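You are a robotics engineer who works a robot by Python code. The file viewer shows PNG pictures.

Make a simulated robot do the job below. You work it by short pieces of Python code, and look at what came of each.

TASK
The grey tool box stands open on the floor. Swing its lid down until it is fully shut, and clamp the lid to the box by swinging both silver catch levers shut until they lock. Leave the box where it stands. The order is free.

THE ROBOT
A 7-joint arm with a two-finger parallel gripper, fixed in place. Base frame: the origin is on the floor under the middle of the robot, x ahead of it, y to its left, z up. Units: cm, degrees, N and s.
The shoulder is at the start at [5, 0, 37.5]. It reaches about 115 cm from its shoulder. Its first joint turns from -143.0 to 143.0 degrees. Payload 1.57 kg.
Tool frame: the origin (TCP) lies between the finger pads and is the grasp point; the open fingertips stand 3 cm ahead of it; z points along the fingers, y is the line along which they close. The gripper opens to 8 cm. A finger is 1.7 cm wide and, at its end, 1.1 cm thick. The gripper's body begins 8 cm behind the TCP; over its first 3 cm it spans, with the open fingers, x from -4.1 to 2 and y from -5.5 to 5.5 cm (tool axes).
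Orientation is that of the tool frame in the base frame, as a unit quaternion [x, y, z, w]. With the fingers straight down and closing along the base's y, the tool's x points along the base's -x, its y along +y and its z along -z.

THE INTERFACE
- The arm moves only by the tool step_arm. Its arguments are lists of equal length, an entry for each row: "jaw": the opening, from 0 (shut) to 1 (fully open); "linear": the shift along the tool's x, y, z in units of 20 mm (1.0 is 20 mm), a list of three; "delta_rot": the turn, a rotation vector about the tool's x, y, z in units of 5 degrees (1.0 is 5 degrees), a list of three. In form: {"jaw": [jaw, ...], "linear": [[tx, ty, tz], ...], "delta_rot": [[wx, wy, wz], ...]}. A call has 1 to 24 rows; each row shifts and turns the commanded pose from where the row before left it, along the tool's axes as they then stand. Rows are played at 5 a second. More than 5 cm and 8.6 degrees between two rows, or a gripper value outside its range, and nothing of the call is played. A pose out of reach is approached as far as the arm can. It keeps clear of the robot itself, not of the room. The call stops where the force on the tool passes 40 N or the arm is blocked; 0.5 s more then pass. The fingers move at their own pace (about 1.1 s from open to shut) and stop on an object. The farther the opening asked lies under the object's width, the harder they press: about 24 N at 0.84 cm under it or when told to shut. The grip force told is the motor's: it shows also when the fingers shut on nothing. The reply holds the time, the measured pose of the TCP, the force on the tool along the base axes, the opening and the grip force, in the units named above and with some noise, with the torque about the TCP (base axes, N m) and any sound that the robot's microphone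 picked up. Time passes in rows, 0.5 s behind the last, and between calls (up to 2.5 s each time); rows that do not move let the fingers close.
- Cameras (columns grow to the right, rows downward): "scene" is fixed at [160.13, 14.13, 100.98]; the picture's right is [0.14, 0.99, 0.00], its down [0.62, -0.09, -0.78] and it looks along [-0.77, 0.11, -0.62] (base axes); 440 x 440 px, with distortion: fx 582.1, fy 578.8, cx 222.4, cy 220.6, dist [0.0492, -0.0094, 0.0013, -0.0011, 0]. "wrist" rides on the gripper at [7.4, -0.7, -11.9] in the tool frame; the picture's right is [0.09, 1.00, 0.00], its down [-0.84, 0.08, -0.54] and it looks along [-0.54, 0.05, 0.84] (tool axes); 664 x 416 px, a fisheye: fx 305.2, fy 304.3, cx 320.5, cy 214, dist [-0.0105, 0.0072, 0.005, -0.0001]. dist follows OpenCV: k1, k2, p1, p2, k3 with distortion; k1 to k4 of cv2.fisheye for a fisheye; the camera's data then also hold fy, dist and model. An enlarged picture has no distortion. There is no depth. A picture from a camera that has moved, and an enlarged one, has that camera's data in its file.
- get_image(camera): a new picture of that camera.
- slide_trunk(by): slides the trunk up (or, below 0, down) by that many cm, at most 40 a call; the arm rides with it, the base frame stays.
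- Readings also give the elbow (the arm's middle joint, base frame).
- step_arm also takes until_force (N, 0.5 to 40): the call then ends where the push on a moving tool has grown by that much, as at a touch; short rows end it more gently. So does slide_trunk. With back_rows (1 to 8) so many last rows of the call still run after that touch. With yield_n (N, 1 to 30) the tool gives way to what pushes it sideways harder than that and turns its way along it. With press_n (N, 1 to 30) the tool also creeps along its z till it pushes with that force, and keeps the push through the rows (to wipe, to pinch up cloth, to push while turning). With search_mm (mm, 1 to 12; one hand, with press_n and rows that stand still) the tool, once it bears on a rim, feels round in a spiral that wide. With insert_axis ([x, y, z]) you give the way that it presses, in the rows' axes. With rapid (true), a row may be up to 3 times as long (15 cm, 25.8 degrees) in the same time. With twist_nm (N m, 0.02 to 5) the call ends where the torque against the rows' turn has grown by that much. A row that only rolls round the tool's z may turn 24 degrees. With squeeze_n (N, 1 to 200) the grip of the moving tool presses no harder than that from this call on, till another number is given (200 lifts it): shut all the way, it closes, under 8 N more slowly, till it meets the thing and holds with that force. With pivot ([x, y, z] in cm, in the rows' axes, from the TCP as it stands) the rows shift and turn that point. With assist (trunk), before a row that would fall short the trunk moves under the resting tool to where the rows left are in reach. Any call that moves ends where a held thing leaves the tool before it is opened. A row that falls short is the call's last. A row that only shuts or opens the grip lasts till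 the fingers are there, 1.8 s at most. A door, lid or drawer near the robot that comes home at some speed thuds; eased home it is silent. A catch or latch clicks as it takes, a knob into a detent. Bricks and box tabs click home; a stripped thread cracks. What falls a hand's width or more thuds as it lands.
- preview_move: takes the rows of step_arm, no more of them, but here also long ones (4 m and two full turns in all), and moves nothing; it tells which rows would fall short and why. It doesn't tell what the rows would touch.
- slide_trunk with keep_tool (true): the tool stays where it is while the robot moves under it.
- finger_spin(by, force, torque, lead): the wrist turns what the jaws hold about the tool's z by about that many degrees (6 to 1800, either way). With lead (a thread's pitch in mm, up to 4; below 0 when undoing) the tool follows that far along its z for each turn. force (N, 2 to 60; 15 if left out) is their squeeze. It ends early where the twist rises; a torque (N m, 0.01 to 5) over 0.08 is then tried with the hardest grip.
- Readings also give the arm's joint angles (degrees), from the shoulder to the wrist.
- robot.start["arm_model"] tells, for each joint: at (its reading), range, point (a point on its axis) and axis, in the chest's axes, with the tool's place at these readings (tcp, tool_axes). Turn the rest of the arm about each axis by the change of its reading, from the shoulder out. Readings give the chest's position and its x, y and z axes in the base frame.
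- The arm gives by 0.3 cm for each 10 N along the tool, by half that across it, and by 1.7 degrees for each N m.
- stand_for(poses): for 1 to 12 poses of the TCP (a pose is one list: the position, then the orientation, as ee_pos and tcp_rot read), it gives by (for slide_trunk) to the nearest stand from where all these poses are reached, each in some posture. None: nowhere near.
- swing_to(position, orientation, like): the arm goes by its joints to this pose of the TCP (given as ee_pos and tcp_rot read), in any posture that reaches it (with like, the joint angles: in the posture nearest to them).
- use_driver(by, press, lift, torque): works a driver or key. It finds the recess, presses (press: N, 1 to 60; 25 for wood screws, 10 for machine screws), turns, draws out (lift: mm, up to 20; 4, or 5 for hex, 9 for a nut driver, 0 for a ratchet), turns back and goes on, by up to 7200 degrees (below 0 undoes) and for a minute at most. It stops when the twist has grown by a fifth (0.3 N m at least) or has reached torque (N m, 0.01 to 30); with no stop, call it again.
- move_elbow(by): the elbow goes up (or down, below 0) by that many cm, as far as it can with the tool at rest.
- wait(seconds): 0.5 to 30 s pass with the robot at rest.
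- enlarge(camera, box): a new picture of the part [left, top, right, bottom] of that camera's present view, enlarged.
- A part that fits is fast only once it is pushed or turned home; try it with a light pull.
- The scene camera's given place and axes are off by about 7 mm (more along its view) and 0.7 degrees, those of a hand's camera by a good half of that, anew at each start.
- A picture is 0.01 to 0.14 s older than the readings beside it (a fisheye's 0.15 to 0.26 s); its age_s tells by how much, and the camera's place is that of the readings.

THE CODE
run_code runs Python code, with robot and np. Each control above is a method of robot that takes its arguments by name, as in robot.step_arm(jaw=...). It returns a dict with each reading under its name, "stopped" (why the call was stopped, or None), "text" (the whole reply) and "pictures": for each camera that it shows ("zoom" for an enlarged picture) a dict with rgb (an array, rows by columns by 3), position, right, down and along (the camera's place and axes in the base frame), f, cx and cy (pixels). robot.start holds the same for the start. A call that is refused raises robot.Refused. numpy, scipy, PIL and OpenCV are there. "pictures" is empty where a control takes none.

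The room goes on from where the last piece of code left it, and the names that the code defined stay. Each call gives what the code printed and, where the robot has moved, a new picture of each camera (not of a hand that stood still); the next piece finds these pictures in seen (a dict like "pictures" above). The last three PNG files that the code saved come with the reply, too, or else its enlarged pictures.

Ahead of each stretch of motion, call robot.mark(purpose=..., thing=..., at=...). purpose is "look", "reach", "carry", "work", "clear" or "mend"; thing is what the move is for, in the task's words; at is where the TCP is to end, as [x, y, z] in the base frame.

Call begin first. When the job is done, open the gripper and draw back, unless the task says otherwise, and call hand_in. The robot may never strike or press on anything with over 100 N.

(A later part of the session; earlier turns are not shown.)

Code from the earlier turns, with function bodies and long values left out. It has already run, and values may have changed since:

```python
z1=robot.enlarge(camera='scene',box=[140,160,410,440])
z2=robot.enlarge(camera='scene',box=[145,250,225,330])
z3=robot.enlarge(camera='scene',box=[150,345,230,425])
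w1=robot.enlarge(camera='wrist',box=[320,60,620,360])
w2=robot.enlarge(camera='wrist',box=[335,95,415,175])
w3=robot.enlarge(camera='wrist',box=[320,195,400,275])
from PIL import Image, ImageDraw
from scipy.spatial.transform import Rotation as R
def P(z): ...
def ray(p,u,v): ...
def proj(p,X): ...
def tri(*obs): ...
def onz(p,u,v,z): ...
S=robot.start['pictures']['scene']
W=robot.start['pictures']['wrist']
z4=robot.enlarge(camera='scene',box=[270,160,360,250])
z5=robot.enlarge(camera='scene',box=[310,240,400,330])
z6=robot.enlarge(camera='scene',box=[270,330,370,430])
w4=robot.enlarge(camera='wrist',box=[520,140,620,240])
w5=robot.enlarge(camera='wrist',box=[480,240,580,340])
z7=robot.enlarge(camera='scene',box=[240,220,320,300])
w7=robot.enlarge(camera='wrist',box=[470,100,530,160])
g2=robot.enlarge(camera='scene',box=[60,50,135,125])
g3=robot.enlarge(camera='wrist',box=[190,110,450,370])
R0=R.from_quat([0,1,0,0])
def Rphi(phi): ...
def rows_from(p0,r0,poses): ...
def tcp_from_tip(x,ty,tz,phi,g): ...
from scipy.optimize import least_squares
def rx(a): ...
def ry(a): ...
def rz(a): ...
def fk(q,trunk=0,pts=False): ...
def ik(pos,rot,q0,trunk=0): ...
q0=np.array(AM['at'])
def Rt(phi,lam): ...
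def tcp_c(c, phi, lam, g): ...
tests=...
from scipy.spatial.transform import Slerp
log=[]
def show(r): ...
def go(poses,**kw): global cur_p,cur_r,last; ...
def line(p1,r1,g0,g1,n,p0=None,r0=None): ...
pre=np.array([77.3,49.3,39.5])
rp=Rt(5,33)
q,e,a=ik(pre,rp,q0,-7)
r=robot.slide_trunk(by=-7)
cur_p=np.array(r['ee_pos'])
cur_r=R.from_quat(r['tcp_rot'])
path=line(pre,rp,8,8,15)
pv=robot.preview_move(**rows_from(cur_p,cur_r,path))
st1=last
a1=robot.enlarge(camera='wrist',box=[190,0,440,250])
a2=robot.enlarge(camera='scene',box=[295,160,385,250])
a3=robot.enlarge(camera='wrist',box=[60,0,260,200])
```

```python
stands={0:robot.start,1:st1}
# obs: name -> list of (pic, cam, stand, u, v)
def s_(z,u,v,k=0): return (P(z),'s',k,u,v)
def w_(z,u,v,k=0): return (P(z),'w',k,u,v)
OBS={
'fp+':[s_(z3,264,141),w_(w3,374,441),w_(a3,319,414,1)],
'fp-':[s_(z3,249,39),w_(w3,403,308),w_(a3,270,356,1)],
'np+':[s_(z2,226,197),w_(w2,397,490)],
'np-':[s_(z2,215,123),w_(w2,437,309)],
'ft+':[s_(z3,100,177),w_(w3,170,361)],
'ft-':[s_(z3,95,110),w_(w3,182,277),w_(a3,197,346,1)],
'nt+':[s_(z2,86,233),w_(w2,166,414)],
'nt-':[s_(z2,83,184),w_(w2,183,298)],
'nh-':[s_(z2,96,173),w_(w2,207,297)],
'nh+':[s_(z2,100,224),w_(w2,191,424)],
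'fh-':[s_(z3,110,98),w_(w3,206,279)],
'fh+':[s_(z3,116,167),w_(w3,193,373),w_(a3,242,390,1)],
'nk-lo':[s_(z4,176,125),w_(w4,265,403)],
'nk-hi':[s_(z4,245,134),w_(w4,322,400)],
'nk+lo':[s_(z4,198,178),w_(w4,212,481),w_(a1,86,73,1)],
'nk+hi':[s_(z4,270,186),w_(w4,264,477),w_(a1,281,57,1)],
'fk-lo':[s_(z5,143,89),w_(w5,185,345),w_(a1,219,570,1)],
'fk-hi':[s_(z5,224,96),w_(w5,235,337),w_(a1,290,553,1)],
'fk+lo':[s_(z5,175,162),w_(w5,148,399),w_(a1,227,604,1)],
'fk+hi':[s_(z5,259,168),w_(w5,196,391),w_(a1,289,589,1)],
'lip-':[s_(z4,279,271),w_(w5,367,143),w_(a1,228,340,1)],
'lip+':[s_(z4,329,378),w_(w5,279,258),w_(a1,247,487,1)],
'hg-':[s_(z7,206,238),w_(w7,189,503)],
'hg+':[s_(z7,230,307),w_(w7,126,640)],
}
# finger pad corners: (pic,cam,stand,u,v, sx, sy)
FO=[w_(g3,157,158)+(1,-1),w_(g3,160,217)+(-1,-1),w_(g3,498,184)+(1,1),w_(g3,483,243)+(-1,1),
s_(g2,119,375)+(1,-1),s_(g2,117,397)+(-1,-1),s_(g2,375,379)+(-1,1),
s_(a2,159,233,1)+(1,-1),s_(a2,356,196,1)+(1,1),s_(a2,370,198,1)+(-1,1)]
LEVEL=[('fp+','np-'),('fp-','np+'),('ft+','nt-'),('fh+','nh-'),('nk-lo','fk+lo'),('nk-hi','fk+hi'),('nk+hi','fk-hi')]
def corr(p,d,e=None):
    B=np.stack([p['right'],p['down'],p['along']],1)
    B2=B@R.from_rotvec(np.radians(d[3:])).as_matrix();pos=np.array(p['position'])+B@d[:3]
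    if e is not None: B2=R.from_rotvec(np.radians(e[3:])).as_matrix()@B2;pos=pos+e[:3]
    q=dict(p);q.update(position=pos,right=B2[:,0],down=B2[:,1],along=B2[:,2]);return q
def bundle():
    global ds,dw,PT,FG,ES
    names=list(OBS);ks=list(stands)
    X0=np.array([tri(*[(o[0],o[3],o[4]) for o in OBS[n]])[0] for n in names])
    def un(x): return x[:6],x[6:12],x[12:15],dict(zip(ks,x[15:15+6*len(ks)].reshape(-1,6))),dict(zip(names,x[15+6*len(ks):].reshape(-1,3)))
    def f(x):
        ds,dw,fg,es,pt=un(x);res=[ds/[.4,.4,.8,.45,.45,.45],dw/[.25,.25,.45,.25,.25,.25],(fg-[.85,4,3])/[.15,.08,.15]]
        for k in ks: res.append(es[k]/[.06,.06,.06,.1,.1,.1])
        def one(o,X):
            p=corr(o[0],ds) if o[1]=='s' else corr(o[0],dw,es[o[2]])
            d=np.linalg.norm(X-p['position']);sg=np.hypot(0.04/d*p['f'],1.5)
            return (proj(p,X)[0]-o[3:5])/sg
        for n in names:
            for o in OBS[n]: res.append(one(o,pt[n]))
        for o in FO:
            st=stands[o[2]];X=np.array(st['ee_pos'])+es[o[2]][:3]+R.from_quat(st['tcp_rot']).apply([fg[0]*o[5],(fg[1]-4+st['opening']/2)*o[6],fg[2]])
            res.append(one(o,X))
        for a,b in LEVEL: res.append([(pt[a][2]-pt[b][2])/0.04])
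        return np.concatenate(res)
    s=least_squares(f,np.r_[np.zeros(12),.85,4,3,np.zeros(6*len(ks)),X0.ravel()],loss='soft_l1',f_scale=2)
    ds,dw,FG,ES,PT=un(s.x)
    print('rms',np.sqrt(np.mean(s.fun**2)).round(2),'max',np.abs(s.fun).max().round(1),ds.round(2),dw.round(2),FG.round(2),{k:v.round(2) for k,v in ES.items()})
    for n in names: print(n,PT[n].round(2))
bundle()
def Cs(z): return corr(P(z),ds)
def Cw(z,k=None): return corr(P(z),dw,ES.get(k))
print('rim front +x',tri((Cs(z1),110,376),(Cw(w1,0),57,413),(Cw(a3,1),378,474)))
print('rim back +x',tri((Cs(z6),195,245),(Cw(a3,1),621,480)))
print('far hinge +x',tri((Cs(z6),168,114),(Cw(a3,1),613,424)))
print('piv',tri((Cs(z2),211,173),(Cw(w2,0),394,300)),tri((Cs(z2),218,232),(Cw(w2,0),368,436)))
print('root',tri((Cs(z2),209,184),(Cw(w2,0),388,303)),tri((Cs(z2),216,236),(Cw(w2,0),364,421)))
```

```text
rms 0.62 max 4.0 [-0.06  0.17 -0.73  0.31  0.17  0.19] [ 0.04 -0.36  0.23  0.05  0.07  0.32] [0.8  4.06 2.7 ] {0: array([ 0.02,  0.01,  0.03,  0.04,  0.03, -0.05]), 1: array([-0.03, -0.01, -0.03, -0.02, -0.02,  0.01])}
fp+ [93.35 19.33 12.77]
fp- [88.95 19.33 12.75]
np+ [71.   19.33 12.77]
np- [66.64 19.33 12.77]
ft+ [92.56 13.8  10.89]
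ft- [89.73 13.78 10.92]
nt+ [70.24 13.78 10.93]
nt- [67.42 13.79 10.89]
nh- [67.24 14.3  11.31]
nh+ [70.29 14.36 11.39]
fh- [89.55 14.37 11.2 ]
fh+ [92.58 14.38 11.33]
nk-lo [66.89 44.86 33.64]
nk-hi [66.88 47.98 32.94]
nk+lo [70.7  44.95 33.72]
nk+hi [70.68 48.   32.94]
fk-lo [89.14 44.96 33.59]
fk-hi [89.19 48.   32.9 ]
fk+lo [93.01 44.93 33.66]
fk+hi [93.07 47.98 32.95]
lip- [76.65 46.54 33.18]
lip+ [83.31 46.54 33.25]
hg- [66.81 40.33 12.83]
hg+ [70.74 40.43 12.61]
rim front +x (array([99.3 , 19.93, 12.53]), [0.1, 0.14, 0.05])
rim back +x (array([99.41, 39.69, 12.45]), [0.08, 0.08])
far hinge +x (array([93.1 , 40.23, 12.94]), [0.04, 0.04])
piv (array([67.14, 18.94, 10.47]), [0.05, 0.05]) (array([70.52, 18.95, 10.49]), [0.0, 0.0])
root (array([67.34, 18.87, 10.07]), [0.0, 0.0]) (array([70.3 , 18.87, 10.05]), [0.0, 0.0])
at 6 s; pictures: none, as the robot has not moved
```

```python
H=np.array([40.3,12.7])
def uw(th):
    t=np.radians(th);return np.array([-np.cos(t),np.sin(t)]),np.array([np.sin(t),np.cos(t)])
def onplane(p,u,v,n,d):
    o,r=ray(p,u,v);n=np.array(n,float);return o+r*(d-o@n)/(r@n)
U,Wv=uw(104.5)
def lidpt(p,u,v,uu):
    X=onplane(p,u,v,[0,*U],uu+H@U);return round(X[0],2),round((X[1:]-H)@Wv,2)
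c=Cw(a1,1)
for n,u,v,uu in [('rim',156,80,20.7),('rim',228,480,20.7),('rim',250,615,20.7),('top',432,0,20.3),('top',338,590,20.3),('topedge',415,40,20.7),('lipbase lo',211,330,20.7),('lipbase hi',241,328,20.7),('lip lo',213,345,21.2),('lip hi',243,345,21.2)]:
    print(n,lidpt(c,u,v,uu))
print('cam',(c['position'][1:]-H)@U,(c['position'][1:]-H)@Wv)
c=Cs(z4)
for n,u,v,uu in [('rim',215,200,20.7),('rim',330,435,20.7),('top',300,160,20.3),('top',430,420,20.3)]: print(n,lidpt(c,u,v,uu))
# lid end face seen from the scene camera, x=99.8
for z,u,v in [(z6,222,228),(z6,320,224),(z6,345,200),(z6,345,0),(z5,252,345),(z5,378,350),(z5,325,439),(z5,200,439),(z6,150,405),(z6,0,268),(z6,0,428)]:
    X=onplane(Cs(z),u,v,[1,0,0],99.75);print(X.round(2),round((X[1:]-H)@U,2),round((X[1:]-H)@Wv,2))
```

```text
rim (np.float64(71.29), np.float64(0.35))
rim (np.float64(83.78), np.float64(0.36))
rim (np.float64(97.15), np.float64(0.26))
top (np.float64(70.6), np.float64(5.49))
top (np.float64(97.7), np.float64(5.49))
topedge (np.float64(71.0), np.float64(5.1))
lipbase lo (np.float64(76.94), np.float64(0.6))
lipbase hi (np.float64(77.03), np.float64(1.38))
lip lo (np.float64(76.94), np.float64(0.55))
lip hi (np.float64(77.11), np.float64(1.31))
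cam 33.30295480691127 -0.5147607576946558
rim (np.float64(70.99), np.float64(0.12))
rim (np.float64(85.73), np.float64(0.43))
top (np.float64(66.42), np.float64(5.57))
top (np.float64(83.65), np.float64(5.48))
[99.75 40.67 13.83] 1.19 0.08
[99.75 44.88 13.26] 1.69 4.29
[99.75 45.74 14.67] 3.27 4.78
[99.75 44.03 27.13] 14.9 0.0
[99.75 45.65 31.52] 19.56 0.47
[99.75 50.2  30.56] 19.77 5.11
[99.75 49.07 26.28] 15.34 5.09
[99.75 44.49 27.05] 14.94 0.46
[99.75 38.73  1.68] -11.06 1.24
[99.75 31.49 13.03] -1.88 -8.61
[99.75 32.08  1.46] -12.94 -5.15
at 6 s; pictures: none, as the robot has not moved
```

```python
TZ=2.8
def tcp_c(c,phi,lam,g): return np.array(c,float)-Rt(phi,lam).apply([0.85,-g/2,TZ])
def corner(r=None,sx=1,sy=-1):
    r=last if r is None else r
    return np.array(r['ee_pos'])+R.from_quat(r['tcp_rot']).apply([0.85*sx,sy*r['opening']/2,TZ])
def lidpose(th,clr=0.5):
    s=th/104.5
    phi=62+(5-62)*s;lam=12+(31-12)*s;d=np.radians(90-th-phi);g=6.
    for i in range(10):
        u1=17.8+g/2*np.sin(d);u2=17.8-g/2*np.sin(d)
        w1=0.3-clr/2-(20.7-u1)*np.tan(d)
        w2=5.5+clr/2+max(0,-(20.4-u2)*np.tan(d))
        g=(w2-w1)/np.cos(d)
    U,Wv=uw(th);c=[79.0,*(H+U*u1+Wv*w1)]
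    return tcp_c(c,phi,lam,g),Rt(phi,lam),g
q=np.array(last['joint angles'])
for th in (104.5,95,85,70,50,30,10,0):
    p,r_,g=lidpose(th);q,e,a=ik(p,r_,q,-7);print(th,p.round(2),round(g,2),q.round(0),round(e,2))
p,r_,g=lidpose(104.5)
path=line(p,r_,8,8,6)
path=[(a,b,gg) for (a,b,_),gg in zip(path,[8,8,7.6,7.2,6.8,6.3])]
path2=[lidpose(t)[:2]+(6.3,) for t in (103.5,101.5,99,96,93,91)]
pv=robot.preview_move(**rows_from(cur_p,cur_r,path+path2+[lidpose(t) for t in (80,70,60,50,40,30,20,10,0)]));print(pv['text'])
if 'short by' not in pv['text']:
    robot.mark(purpose='reach',thing='lid of the grey tool box',at=p.tolist())
    r=go(path)
    if not r['stopped'] and np.linalg.norm(r['force'])<5:
        robot.mark(purpose='work',thing='lid of the grey tool box',at=lidpose(0)[0].tolist())
        go(path2)
```

```text
104.5 [78.29 48.26 31.79] 5.27 [-25.  29.  -9.  -2. -17.  25.  45.] 0.0
95 [78.37 44.98 32.93] 5.42 [-11.  26. -16.   2.  -7.  22.  48.] 0.0
85 [78.46 41.38 33.5 ] 5.55 [  0.  24. -20.   4.   5.  19.  44.] 0.0
70 [78.6  35.94 33.13] 5.67 [ 15.  22. -26.   6.  27.  17.  33.] 0.0
50 [78.79 29.32 30.52] 5.97 [ 31.  22. -30.   7.  52.  15.  13.] 0.0
30 [78.97 24.11 25.92] 6.44 [ 37.  24. -29.   8.  67.  16.  -7.] 0.0
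10 [79.16 20.78 19.93] 6.93 [ 36.  29. -23.   7.  71.  18. -22.] 0.0
0 [79.25 19.93 16.65] 7.19 [ 30.  31. -18.   7.  72.  20. -28.] 0.0
every row is in reach
t: 7.6
ee_pos: [78.26, 48.21, 31.85]
tcp_rot: [0.012, 0.963, 0.041, 0.266]
force: [-0.7, 0.0, -0.4]
ft_torque: [-0.02, 0.0, 0.01]
opening: 6.34
finger_force: 0.1
joint angles: [-20.8, 30.8, -12.5, -5.5, -19.4, 28.0, 44.5]
elbow: [46.89, 30.51, 51.04]
joints allow a turn about the tool's z of: [130.0, -210.0]
trunk travel left (down, up): [-2.5, 18.5]
chest position: [0.11, 0.12, 38.8]
chest axes: [[1.0, 0.0, -0.0029], [0.0, 1.0, -0.0033], [0.0029, 0.0033, 1.0]]
aim [78.29 48.26 31.79] err [-0.03 -0.05  0.06] [-0.1  0.1 -0.1]
t: 9.2
ee_pos: [78.22, 43.51, 33.27]
tcp_rot: [0.029, 0.963, 0.107, 0.244]
force: [0.5, 1.8, 0.3]
ft_torque: [0.03, -0.01, 0.04]
opening: 6.35
finger_force: 1.1
joint angles: [1.9, 32.0, -24.6, -7.6, -16.6, 29.0, 45.7]
elbow: [48.46, 22.81, 50.02]
joints allow a turn about the tool's z of: [140.0, -220.0]
trunk travel left (down, up): [-2.5, 18.5]
chest position: [0.08, 0.1, 38.67]
chest axes: [[1.0, 0.0001, -0.0029], [-0.0001, 1.0, -0.0026], [0.0029, 0.0026, 1.0]]
aim [78.41 43.55 33.23] err [-0.19 -0.04  0.04] [ 0.4  0.1 -0.2]
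at 9 s; pictures: scene, wrist
```

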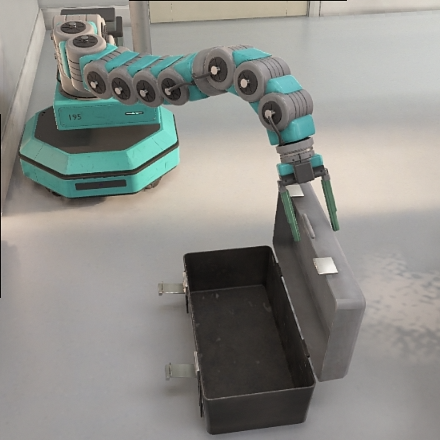

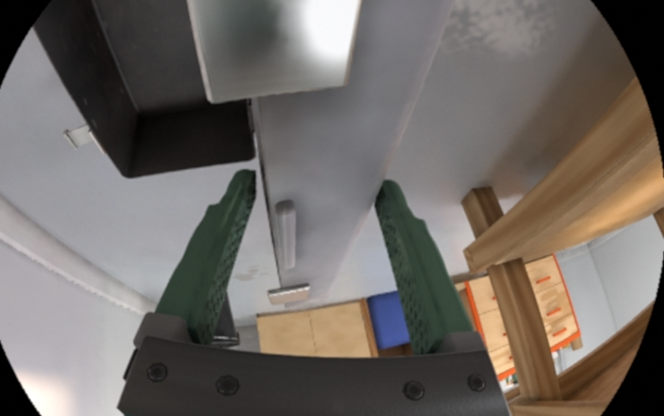

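```python
ths=[89,86,82,77.5,73,68.5,64,59,54,49,44,39,34,29,24.5,20.5,17,14,11.5,10]
path=[lidpose(t) for t in ths]
path=[(a,b,max(g,6.3)) for a,b,g in path]
pv=robot.preview_move(**rows_from(cur_p,cur_r,path));print(pv['text'])
if 'short by' not in pv['text']:
    go(path);st2=last
    b1=robot.enlarge(camera='wrist',box=[170,90,440,330])
    uv=proj(corr(S,ds),corner())[0];print(uv,corner())
    b2=robot.enlarge(camera='scene',box=[int(uv[0])-38,int(uv[1])-45,int(uv[0])+42,int(uv[1])+35])
```

```text
every row is in reach
t: 13.8
ee_pos: [79.18, 20.57, 19.97]
tcp_rot: [0.058, 0.875, 0.469, 0.106]
force: [1.0, -1.0, -1.9]
ft_torque: [-0.04, -0.02, 0.0]
opening: 6.86
finger_force: 1.6
joint angles: [48.9, 35.2, -30.9, 0.6, 43.9, 19.6, -0.4]
elbow: [50.84, -8.54, 39.76]
joints allow a turn about the tool's z of: [210.0, -170.0]
trunk travel left (down, up): [-2.7, 18.3]
chest position: [0.1, 0.04, 39.06]
chest axes: [[1.0, -0.0001, -0.0034], [0.0, 1.0, -0.0004], [0.0034, 0.0004, 1.0]]
aim [79.16 20.78 19.93] err [ 0.02 -0.21  0.04] [-0.1  0.1 -0.1]
[198.34928512 303.21167439] [79.01931603 21.10573187 15.49623514]
at 14 s; pictures: scene, wrist, 035_zoom.png, 036_zoom.png
```

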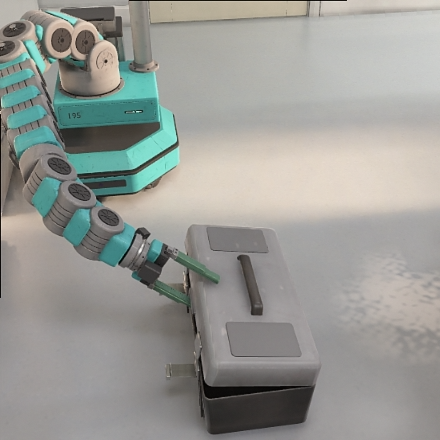

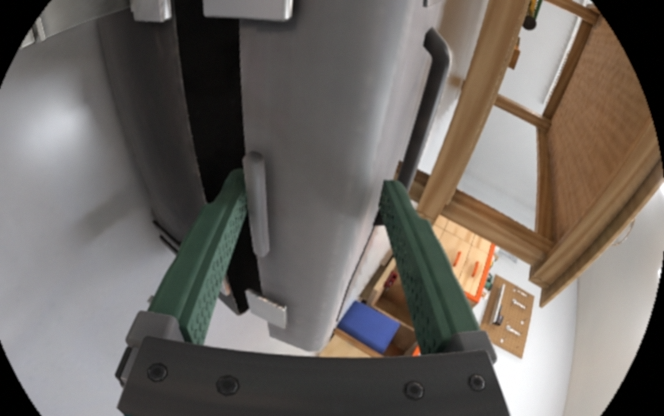

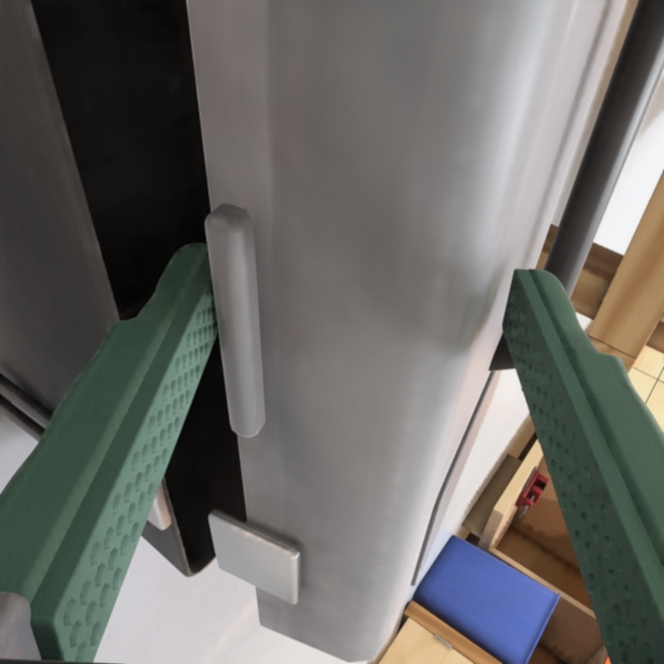

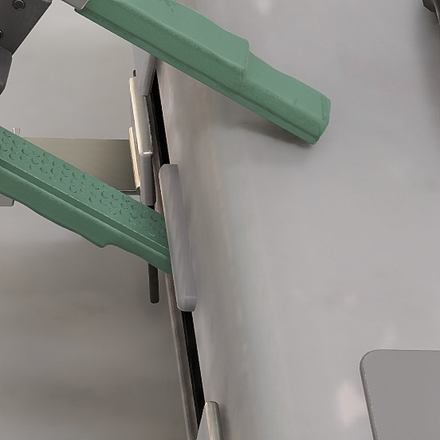

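```python
stands[2]=st2
b3=robot.enlarge(camera='wrist',box=[10,0,310,200])
b4=robot.enlarge(camera='scene',box=[155,325,235,405])
cw=Cw(b1);cs=Cs(b2)
print('lip -x',tri((cw,230,222),(cs,166,166)),'lip +x',tri((cw,247,434),(cs,183,303)))
print('upper tip',tri((cw,514,269),(cs,331,101)),corner(st2,1,1),corner(st2,-1,1))
print(proj(cs,[corner(st2,1,1),corner(st2,-1,1),corner(st2,1,-1),corner(st2,-1,-1)]),proj(cw,[corner(st2,1,1),corner(st2,-1,1),corner(st2,1,-1),corner(st2,-1,-1)]))
for u,v in [(172,300),(181,380),(188,435)]: print('rim outer',onz(cs,u,v,12.5))
for u,v in [(160,190),(177,300)]: print('lip outer',onz(cs,u,v,17))
for u,v in [(178,175),(197,300)]: print('lip base',onz(cs,u,v,17.5))
for u,v in [(42,10),(118,315),(185,560)]: print('rim inner',onplane(cw,u,v,[0,1,0],19.9).round(2))
```

```text
lip -x (array([76.37, 19.66, 17.25]), [0.14, 0.14]) lip +x (array([83.11, 19.59, 17.16]), [0.1, 0.1])
upper tip (array([78.67, 25.34, 21.41]), [0.56, 0.56]) [79.0335273  24.90228268 21.20986796] [80.68389654 24.5607686  21.43268972]
[[312.28830487 126.65993284]
 [309.16653048 155.44269845]
 [211.08719578 249.02892346]
 [206.77553053 278.57982308]] [[517.03866374 276.01174383]
 [503.46701235 335.33542518]
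 [231.5832145  253.38367071]
 [233.67398183 315.19138145]]
rim outer [78.54 19.61 12.5 ]
rim outer [82.5  19.52 12.5 ]
rim outer [85.11 19.49 12.5 ]
lip outer [77.21 19.46 17.  ]
lip outer [82.74 19.5  17.  ]
lip base [77.03 20.16 17.5 ]
lip base [83.3  20.16 17.5 ]
rim inner [74.11 19.9  12.35]
rim inner [82.33 19.9  12.01]
rim inner [98.06 19.9  11.82]
at 14 s; pictures: 038_zoom.png, 039_zoom.png
```

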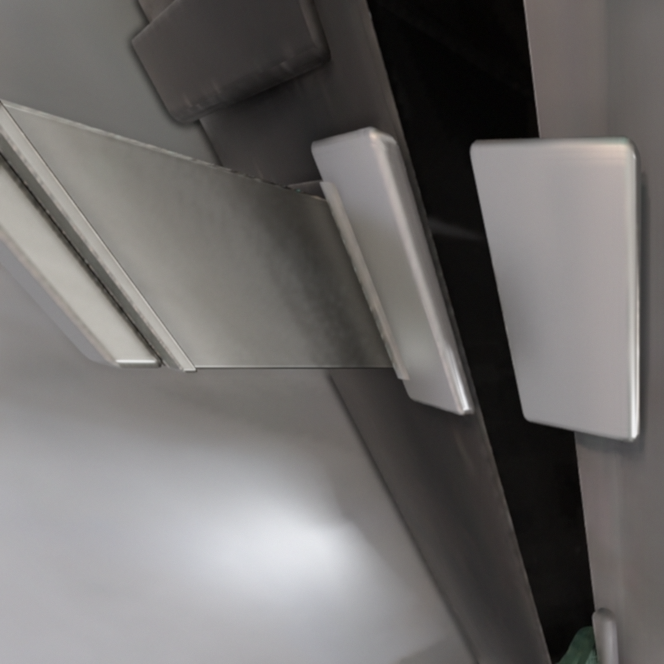

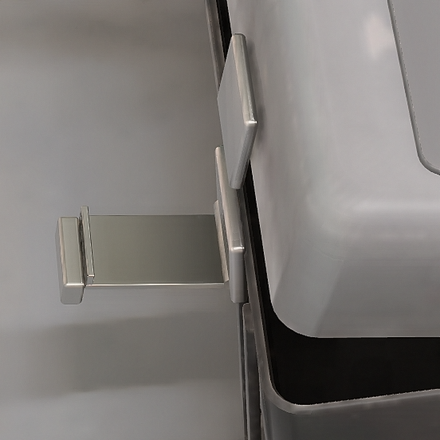

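```python
OBS['np-'].append(w_(b3,382,138,2));OBS['np+'].append(w_(b3,467,412,2))
OBS['nh+'].append(w_(b3,190,371,2));OBS['nt+'].append(w_(b3,138,363,2))
OBS['piv-']=[s_(z2,211,173),w_(w2,394,300),w_(b3,325,182,2)]
OBS['piv+']=[s_(z2,218,232),w_(w2,368,436),w_(b3,403,379,2)]
OBS['root-']=[s_(z2,209,184),w_(w2,388,303),w_(b3,324,198,2)]
OBS['lip2-']=[s_(b2,168,167,2),w_(b1,230,222,2)]
OBS['lip2+']=[s_(b2,184,300,2),w_(b1,247,434,2)]
OBS['fk2-hi']=[s_(b4,236,36,2),w_(b1,294,556,2)]
OBS['fk2+hi']=[s_(b4,251,121,2),w_(b1,295,602,2)]
OBS['fk2+lo']=[s_(b4,233,187,2),w_(b1,219,566,2)]
FO+=[s_(b2,314,144,2)+(-1,1)]
bundle()
cw=Cw(b1,2);cs=Cs(b2)
for u,v in [(172,300),(181,380),(188,435)]: print('rim outer',onz(cs,u,v,12.5))
for u,v in [(252,310),(263,380)]: print('rim outer',onz(Cs(b4),u,v,12.5))
for u,v in [(160,190),(177,300)]: print('lip outer',onz(cs,u,v,17))
for u,v in [(178,175),(197,300)]: print('lip base',onz(cs,u,v,17.5))
# far lever's end face at x=92.6
for n,u,v in [('blk top out',91,178),('blk top in',110,177),('blk bot out',87,194),('blk bot in',106,195),('plate',112,179),('plate root',252,176),('hook top',117,167)]:
    print(n,onplane(Cs(z3),u,v,[1,0,0],PT['ft+'][0]+0.1).round(2))
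```

```text
rms 0.62 max 4.3 [-0.37  0.32 -0.95  0.27  0.34  0.22] [ 0.06 -0.4   0.29  0.23  0.06  0.4 ] [0.8  4.09 2.9 ] {0: array([ 0.02, -0.01,  0.01,  0.03,  0.03, -0.09]), 1: array([-0.03,  0.03, -0.08,  0.02,  0.01,  0.02]), 2: array([-0.  , -0.  ,  0.07, -0.04, -0.03,  0.02])}
fp+ [93.37 19.3  12.34]
fp- [88.96 19.31 12.34]
np+ [70.96 19.36 12.36]
np- [66.57 19.36 12.34]
ft+ [92.58 13.75 10.46]
ft- [89.74 13.74 10.49]
nt+ [70.18 13.84 10.49]
nt- [67.35 13.8  10.45]
nh- [67.17 14.32 10.88]
nh+ [70.25 14.42 10.97]
fh- [89.55 14.33 10.78]
fh+ [92.6  14.33 10.9 ]
nk-lo [66.92 44.98 33.38]
nk-hi [66.91 48.11 32.67]
nk+lo [70.73 45.01 33.49]
nk+hi [70.73 48.09 32.68]
fk-lo [89.23 45.   33.32]
fk-hi [89.28 48.05 32.64]
fk+lo [93.1  44.97 33.39]
fk+hi [93.17 48.02 32.68]
lip- [76.71 46.61 32.94]
lip+ [83.39 46.6  32.99]
hg- [66.79 40.47 12.44]
hg+ [70.73 40.55 12.22]
piv- [67.06 18.95 10.02]
piv+ [70.46 18.96 10.03]
root- [67.27 18.92  9.65]
lip2- [76.55 19.8  17.07]
lip2+ [83.24 19.67 17.09]
fk2-hi [89.2  19.94 18.36]
fk2+hi [92.9  19.97 18.38]
fk2+lo [92.96 19.32 15.22]
rim outer [78.91 19.58 12.5 ]
rim outer [82.86 19.49 12.5 ]
rim outer [85.47 19.45 12.5 ]
rim outer [95.92 19.53 12.5 ]
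rim outer [98.67 19.55 12.5 ]
lip outer [77.58 19.43 17.  ]
lip outer [83.1  19.46 17.  ]
lip base [77.4  20.13 17.5 ]
lip base [83.66 20.12 17.5 ]
blk top out [92.68 13.43 10.61]
blk top in [92.68 14.07 10.54]
blk bot out [92.68 13.24  9.76]
blk bot in [92.68 13.88  9.58]
plate [92.68 14.13 10.42]
plate root [92.68 18.91  9.63]
hook top [92.68 14.33 11.03]
at 14 s; pictures: none, as the robot has not moved
```

```python
TZ=2.92
print(corner())
g=6.93
cs_=[(21.15,15.2,57.2,13.5),(20.75,14.85,58.2,13.2),(20.3,14.45,59.2,12.8),(19.95,14.1,60,12.4),(19.75,13.85,60.6,12.1),(19.65,13.7,61,12)]
path=[(tcp_c((79,y,z),f,l,g),Rt(f,l),g) for y,z,f,l in cs_]
go(path);st3=last;print(corner())
c1=robot.enlarge(camera='wrist',box=[170,120,330,280])
uv=proj(corr(S,ds),corner())[0]
c2=robot.enlarge(camera='scene',box=[int(uv[0])-35,int(uv[1])-42,int(uv[0])+39,int(uv[1])+32])
for c in (Cs(c2),Cw(c1)): print(proj(c,[corner(st3,1,1),corner(st3,-1,1),corner(st3,1,-1),corner(st3,-1,-1)]).round(0))
```

```text
[79.04809915 21.20272831 15.4317121 ]
t: 15.4
ee_pos: [79.13, 18.61, 18.16]
tcp_rot: [0.05, 0.857, 0.504, 0.09]
force: [-0.1, -1.3, -3.3]
ft_torque: [-0.03, 0.02, -0.01]
opening: 6.86
finger_force: 1.5
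joint angles: [44.4, 35.1, -25.7, 1.8, 53.8, 20.8, -11.4]
elbow: [52.36, -10.67, 39.1]
joints allow a turn about the tool's z of: [210.0, -160.0]
trunk travel left (down, up): [-2.7, 18.3]
chest position: [0.08, -0.06, 39.96]
chest axes: [[1.0, -0.0001, -0.0034], [0.0001, 1.0, -0.0003], [0.0034, 0.0003, 1.0]]
aim [79.22 18.68 18.2 ] err [-0.09 -0.07 -0.04] [-0.1 -0.2  0.3]
[78.91343806 19.58995959 13.68712843]
[[302. 117.]
 [299. 150.]
 [208. 253.]
 [205. 286.]]
[[876. 265.]
 [853. 368.]
 [386. 228.]
 [389. 335.]]
at 15 s; pictures: scene, wrist, 041_zoom.png, 042_zoom.png
```

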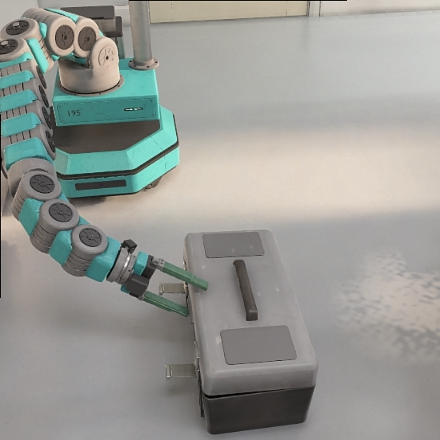

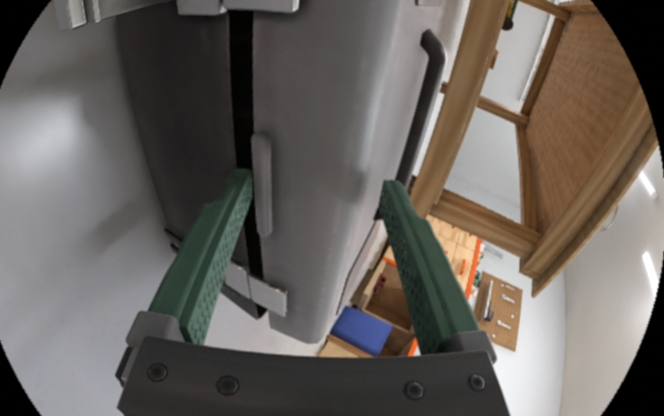

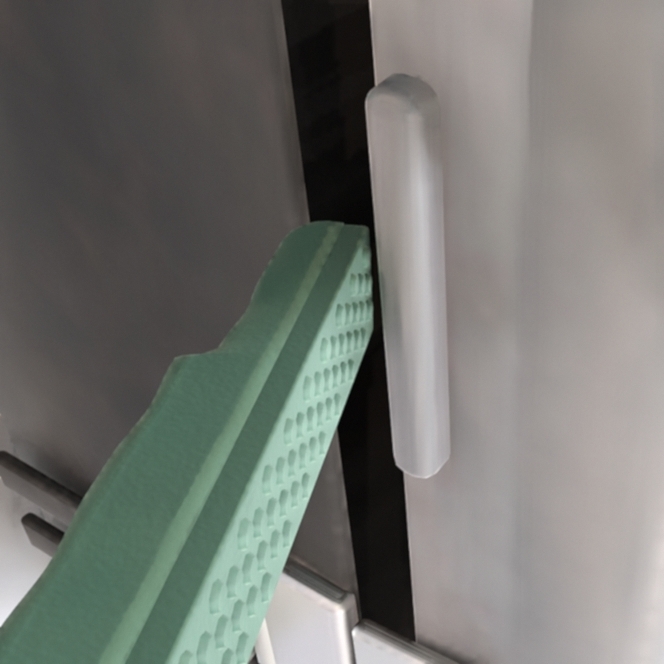

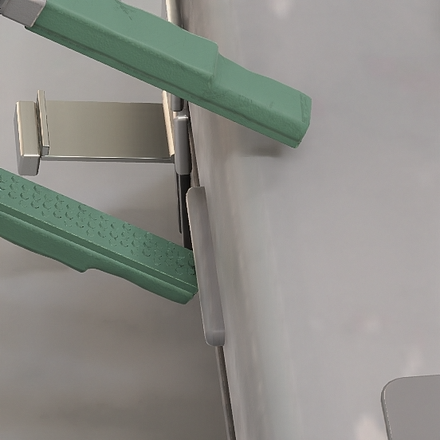

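```python
print('wall',onz(W,163,50,0),onz(W,170,160,0),onz(S,2,215,0),onz(S,40,70,0))
cs_=[(19.66,13.5),(19.66,13.28),(19.65,13.06),(19.64,12.86),(19.62,12.68),(19.6,12.5),(19.56,12.32),(19.48,12.12),(19.3,11.9)]
path=[(tcp_c((79,y,z),61,12,g),Rt(61,12),g) for y,z in cs_]
go(path);st4=last;print(corner())
d1=robot.enlarge(camera='wrist',box=[60,0,400,340])
d2=robot.enlarge(camera='scene',box=[140,220,350,440])
print(fk(last['joint angles'],last['chest position'][2]-45.93,pts=True)[2].round(0))
```

```text
wall [ 54.72 -28.63   0.  ] [ 81.5  -28.89   0.  ] [ 23.29 -28.54   0.  ] [-74.54 -27.57  -0.  ]
t: 18.1
ee_pos: [79.21, 18.37, 16.47]
tcp_rot: [0.05, 0.857, 0.504, 0.09]
force: [0.1, -0.5, 0.7]
ft_torque: [0.01, -0.01, 0.04]
opening: 6.77
finger_force: 0.2
joint angles: [38.0, 33.1, -21.6, 4.5, 63.0, 20.3, -20.8]
elbow: [53.5, -9.78, 39.69]
joints allow a turn about the tool's z of: [210.0, -160.0]
trunk travel left (down, up): [-3.4, 17.6]
chest position: [0.09, -0.09, 39.85]
chest axes: [[1.0, 0.0, -0.0033], [0.0, 1.0, -0.0004], [0.0033, 0.0004, 1.0]]
heard: click
aim [79.22 18.33 16.4 ] err [-0.01  0.04  0.07] [-0.1 -0.2  0.3]
[78.99321195 19.37185155 12.0364437 ]
[[  5.  -0.  40.]
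 [  8.  -2.  46.]
 [ 13.  -6.  49.]
 [ 19. -11.  48.]
 [ 26. -13.  47.]
 [ 33. -12.  46.]
 [ 40. -11.  44.]
 [ 47. -11.  42.]
 [ 53. -10.  40.]
 [ 60.  -9.  37.]
 [ 66.  -8.  34.]
 [ 71.  -5.  31.]
 [ 75.  -0.  27.]
 [ 76.   5.  24.]
 [ 79.  18.  17.]]
at 18 s; pictures: scene, wrist, 045_zoom.png, 046_zoom.png
```

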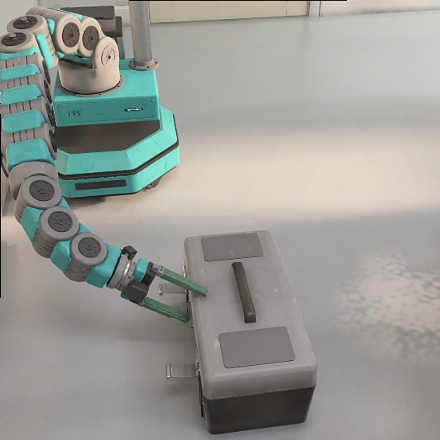

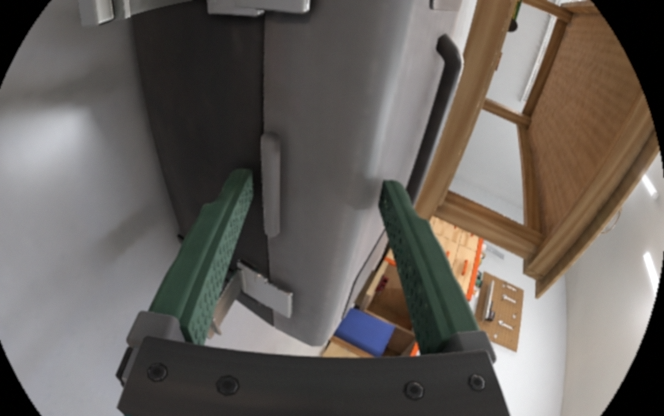

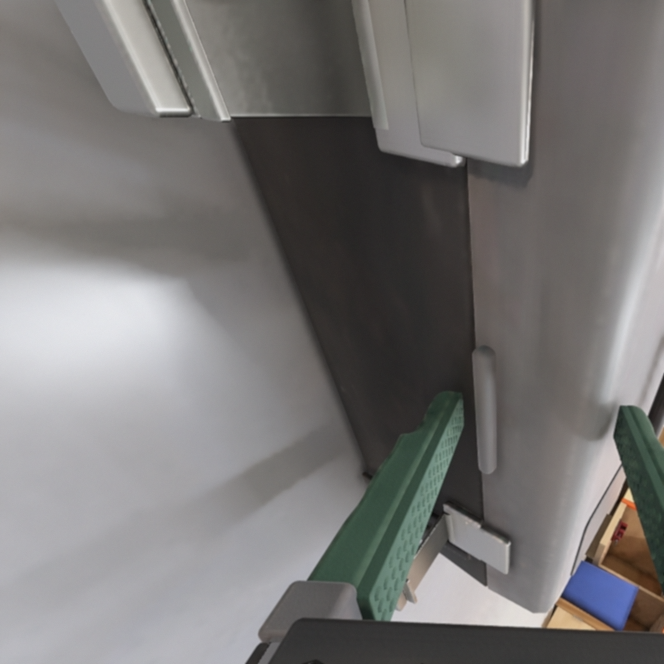

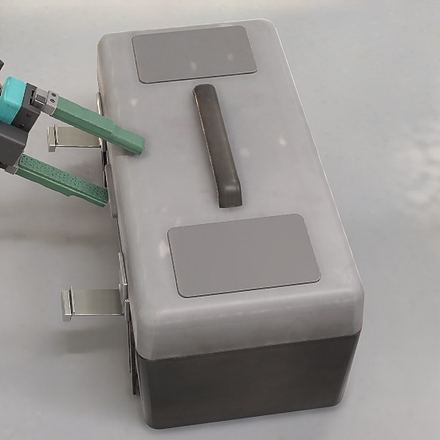

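```python
stands[4]=st4
d3=robot.enlarge(camera='wrist',box=[170,240,310,380])
d4=robot.enlarge(camera='scene',box=[155,330,229,404])
OBS['np+'].append(w_(d1,461,163,4));OBS['nh+'].append(w_(d1,224,121,4));OBS['nt+'].append(w_(d1,174,113,4));OBS['piv+'].append(w_(d1,383,129,4))
bundle()
cw=Cw(d1,4)
for n,u,v,x in [('blk bot out',113,108,70.25),('blk top out',157,114,70.25),('blk top in',191,113,70.25),('hook',224,121,70.3),('plate',232,117,70.25),('root',372,117,70.25),('piv',383,129,70.45),('base lo',380,151,71),('base hi',460,165,71),('keeper lo',423,146,70.75),('keeper hi',525,164,70.75)]:
    print(n,onplane(cw,u,v,[1,0,0],x).round(2))
print('seam',onplane(cw,470,250,[0,1,0],19.55).round(2),onplane(cw,485,580,[0,1,0],19.55).round(2))
```

```text
rms 0.62 max 4.4 [-0.29  0.27 -0.94  0.27  0.3   0.19] [ 0.05 -0.39  0.26  0.18  0.08  0.37] [0.8  4.09 2.84] {0: array([ 0.04, -0.01,  0.  ,  0.03,  0.02, -0.1 ]), 1: array([-0.02,  0.03, -0.06,  0.02, -0.  ,  0.02]), 2: array([ 0.03,  0.04,  0.12, -0.01, -0.07,  0.03]), 4: array([-0.07, -0.05, -0.04, -0.03,  0.04,  0.  ])}
fp+ [93.4  19.32 12.45]
fp- [88.99 19.33 12.46]
np+ [70.98 19.36 12.48]
np- [66.62 19.35 12.45]
ft+ [92.61 13.77 10.57]
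ft- [89.77 13.76 10.61]
nt+ [70.23 13.85 10.64]
nt- [67.39 13.81 10.57]
nh- [67.22 14.32 11.  ]
nh+ [70.29 14.42 11.07]
fh- [89.58 14.35 10.89]
fh+ [92.63 14.36 11.01]
nk-lo [66.93 44.96 33.46]
nk-hi [66.91 48.09 32.75]
nk+lo [70.73 45.   33.56]
nk+hi [70.73 48.07 32.76]
fk-lo [89.23 45.01 33.4 ]
fk-hi [89.28 48.05 32.72]
fk+lo [93.1  44.98 33.47]
fk+hi [93.17 48.03 32.77]
lip- [76.71 46.6  33.01]
lip+ [83.39 46.59 33.07]
hg- [66.81 40.45 12.55]
hg+ [70.76 40.53 12.33]
piv- [67.11 18.95 10.13]
piv+ [70.5  18.96 10.14]
root- [67.32 18.92  9.76]
lip2- [76.57 19.8  17.16]
lip2+ [83.26 19.68 17.18]
fk2-hi [89.23 19.95 18.46]
fk2+hi [92.93 19.99 18.49]
fk2+lo [92.99 19.33 15.33]
blk bot out [70.25 13.26  9.98]
blk top out [70.25 13.56 10.72]
blk top in [70.25 14.22 10.43]
hook [70.3  14.44 11.01]
plate [70.25 14.66 10.92]
root [70.25 18.54 10.26]
piv [70.45 18.5  10.64]
base lo [71.   18.86  9.97]
base hi [71.   19.32 12.51]
keeper lo [70.75 19.32 11.21]
keeper hi [70.75 19.74 14.34]
seam [73.19 19.55 12.53] [97.05 19.55 12.44]
at 18 s; pictures: 048_zoom.png, 049_zoom.png
```

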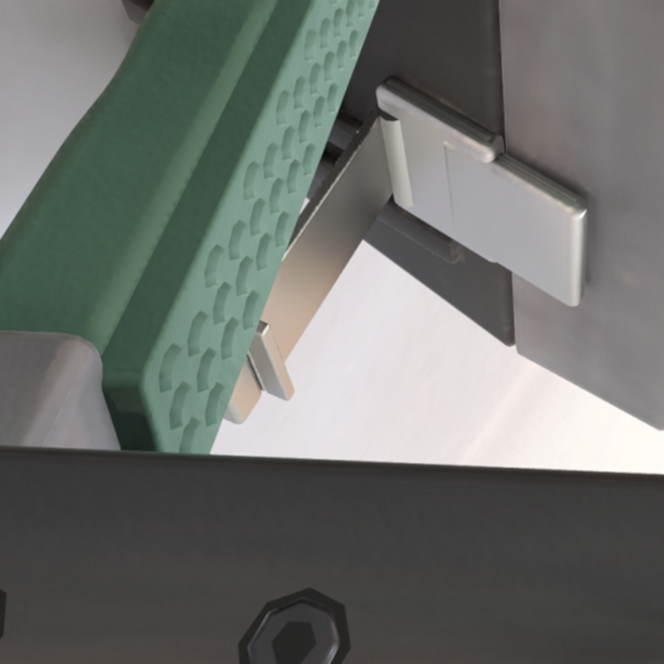

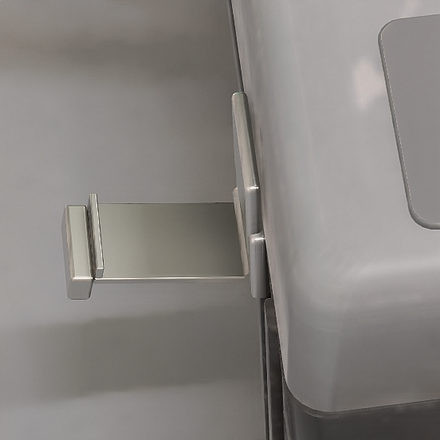

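```python
from scipy.interpolate import PchipInterpolator, CubicSpline
PIV=np.array([18.9,9.9]);EOFF=np.array([0.7,1.05,2.85])
def tcp_e(e,phi,lam): return np.array(e,float)-Rt(phi,lam).apply(EOFF)
def edge(r=None):
    r=last if r is None else r
    return (np.array(r['ee_pos'])+R.from_quat(r['tcp_rot']).apply(EOFF)).round(2)
rfun=PchipInterpolator([0,8,20,35,50,62,72,80,90,100],[4.3,4.3,4.35,4.5,4.85,5.2,5.6,5.9,6.1,6.15])
def levpose(al,x,lam):
    phi=55+7*al/90;be=90-phi;r=float(rfun(al));a=np.radians(al)
    if al<be: s=0.8+(5.55-r)*np.tan(np.radians(be-al))
    elif r<4.8: s=0.8-(4.8-r)*np.tan(np.radians(al-be))
    elif r<5.55: s=0.8
    else: s=0.8-(r-5.55)*np.tan(np.radians(90-al+be))
    E=PIV+r*np.array([-np.cos(a),np.sin(a)])+s*np.array([-np.sin(a),-np.cos(a)])
    return tcp_e([x,*E],phi,lam),Rt(phi,lam),0.0
XF=90.9;LF=30
tr=last['chest position'][2]-45.93
q=np.array(last['joint angles'])
for al in (0,8,20,35,50,62,72,80,90):
    p,r_,_=levpose(al,XF,LF);q,e,a=ik(p,r_,q,tr);print(al,p.round(2),(p+r_.apply(EOFF)).round(2),q.round(0),round(e,2))
pe=levpose(0,XF,LF)[0]
K=np.array([[*cur_p,61,12],[79.4,15.6,16.9,61,13],[80.8,12.2,15.8,60,17],[84.5,10.4,12.8,57.5,24],[88.4,11.0,10.3,55.5,29],[*pe,55,LF]])
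sp=PchipInterpolator([0,2,4,7,10,13],K)
gs=[6.9,6.9,6.9,5.5,4,2.5,1,0,0,0,0,0,0]
path=[(sp(i)[:3],Rt(*sp(i)[3:]),gs[i-1]) for i in range(1,14)]
pv=robot.preview_move(**rows_from(cur_p,cur_r,path+[levpose(a,XF,LF) for a in (8,20,35,50,62,72,80,90,96)]));print(pv['text'])
if 'short by' not in pv['text']:
    robot.mark(purpose='reach',thing='far silver catch lever',at=pe.tolist())
    go(path);print(edge())
    e1=robot.enlarge(camera='wrist',box=[220,70,440,290])
    e2=robot.enlarge(camera='scene',box=[135,330,225,420])
```

```text
0 [90.08 11.69  8.98] [90.9  14.6   8.22] [ 15.  37.  -5.   1.  65.  18. -27.] 0.0
8 [90.08 11.53  9.82] [90.9  14.44  9.09] [ 11.  36.  -2.   2.  69.  18. -30.] 0.0
20 [90.08 11.51 11.04] [90.9  14.44 10.37] [ 10.  35.  -1.   3.  72.  18. -32.] 0.0
35 [90.08 11.82 12.45] [90.9  14.76 11.84] [  9.  34.  -0.   4.  74.  18. -34.] 0.0
50 [90.08 12.21 13.66] [90.9  15.17 13.1 ] [  8.  34.   0.   4.  76.  19. -35.] 0.0
62 [90.08 12.79 14.62] [90.9  15.75 14.12] [  7.  33.   0.   5.  77.  19. -35.] 0.0
72 [90.08 13.49 15.46] [90.9  16.46 15.  ] [  6.  33.   0.   5.  78.  19. -36.] 0.0
80 [90.08 14.39 16.06] [90.9  17.36 15.62] [  6.  33.   1.   6.  79.  19. -36.] 0.0
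90 [90.08 15.41 16.4 ] [90.9  18.39 16.  ] [  5.  32.   1.   6.  80.  19. -36.] 0.0
every row is in reach
t: 21.3
ee_pos: [89.92, 11.75, 8.89]
tcp_rot: [0.119, 0.856, 0.448, 0.228]
force: [-0.1, 0.7, 0.6]
ft_torque: [0.0, -0.03, -0.06]
opening: 0.02
finger_force: 18.6
joint angles: [12.6, 35.3, -3.4, 2.8, 70.2, 17.5, -32.1]
elbow: [56.19, -7.59, 33.6]
joints allow a turn about the tool's z of: [200.0, -150.0]
trunk travel left (down, up): [-2.5, 18.5]
chest position: [0.15, 0.17, 38.81]
chest axes: [[1.0, 0.0001, -0.0035], [-0.0001, 1.0, -0.0006], [0.0035, 0.0006, 1.0]]
aim [90.08 11.69  8.98] err [-0.16  0.06 -0.09] [0.2 0.1 0.2]
[90.73 14.67  8.14]
at 21 s; pictures: scene, wrist, 052_zoom.png, 053_zoom.png
```

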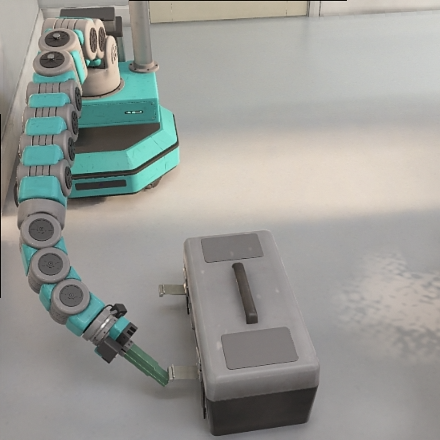

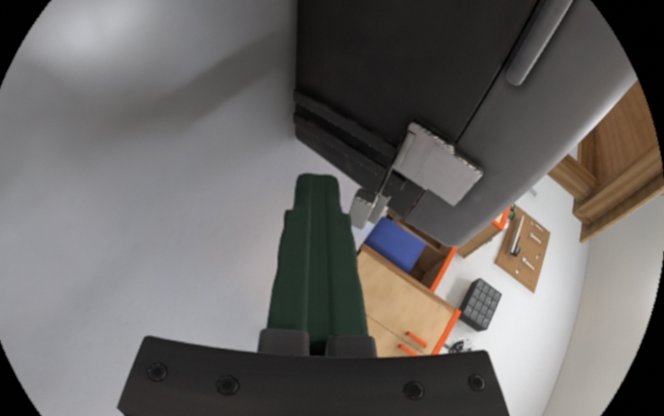

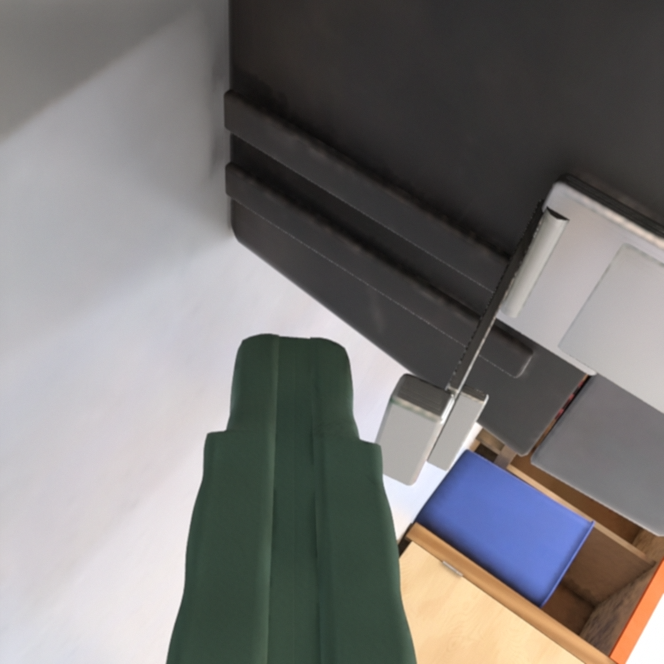

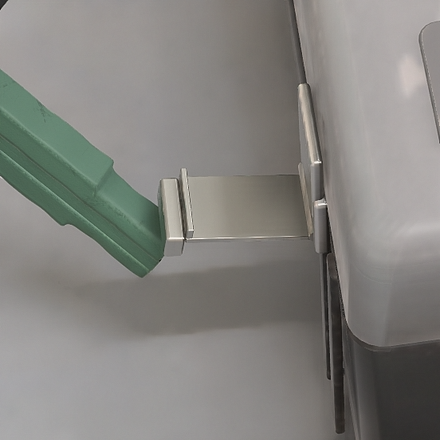

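```python
st5=last
e3=robot.enlarge(camera='scene',box=[140,220,350,440])
e4=robot.enlarge(camera='scene',box=[150,345,230,425])
e5=robot.enlarge(camera='scene',box=[145,250,225,330])
A=P(d2)['rgb'];B=P(e3)['rgb']
ov=np.stack([A.mean(2),B.mean(2),B.mean(2)],2).astype(np.uint8)
A=S['rgb'];B=seen['scene']['rgb']
ov2=np.stack([A.mean(2),B.mean(2),B.mean(2)],2).astype(np.uint8)
Image.fromarray(np.hstack([ov,ov2])).resize((1320,660),Image.LANCZOS).save('ov.png')
Image.fromarray(np.hstack([P(z3)['rgb'],P(e4)['rgb']])).save('far.png')
Image.fromarray(np.hstack([P(z2)['rgb'],P(e5)['rgb']])).save('near.png')
```

```text
at 21 s; pictures: ov.png, far.png, near.png
```

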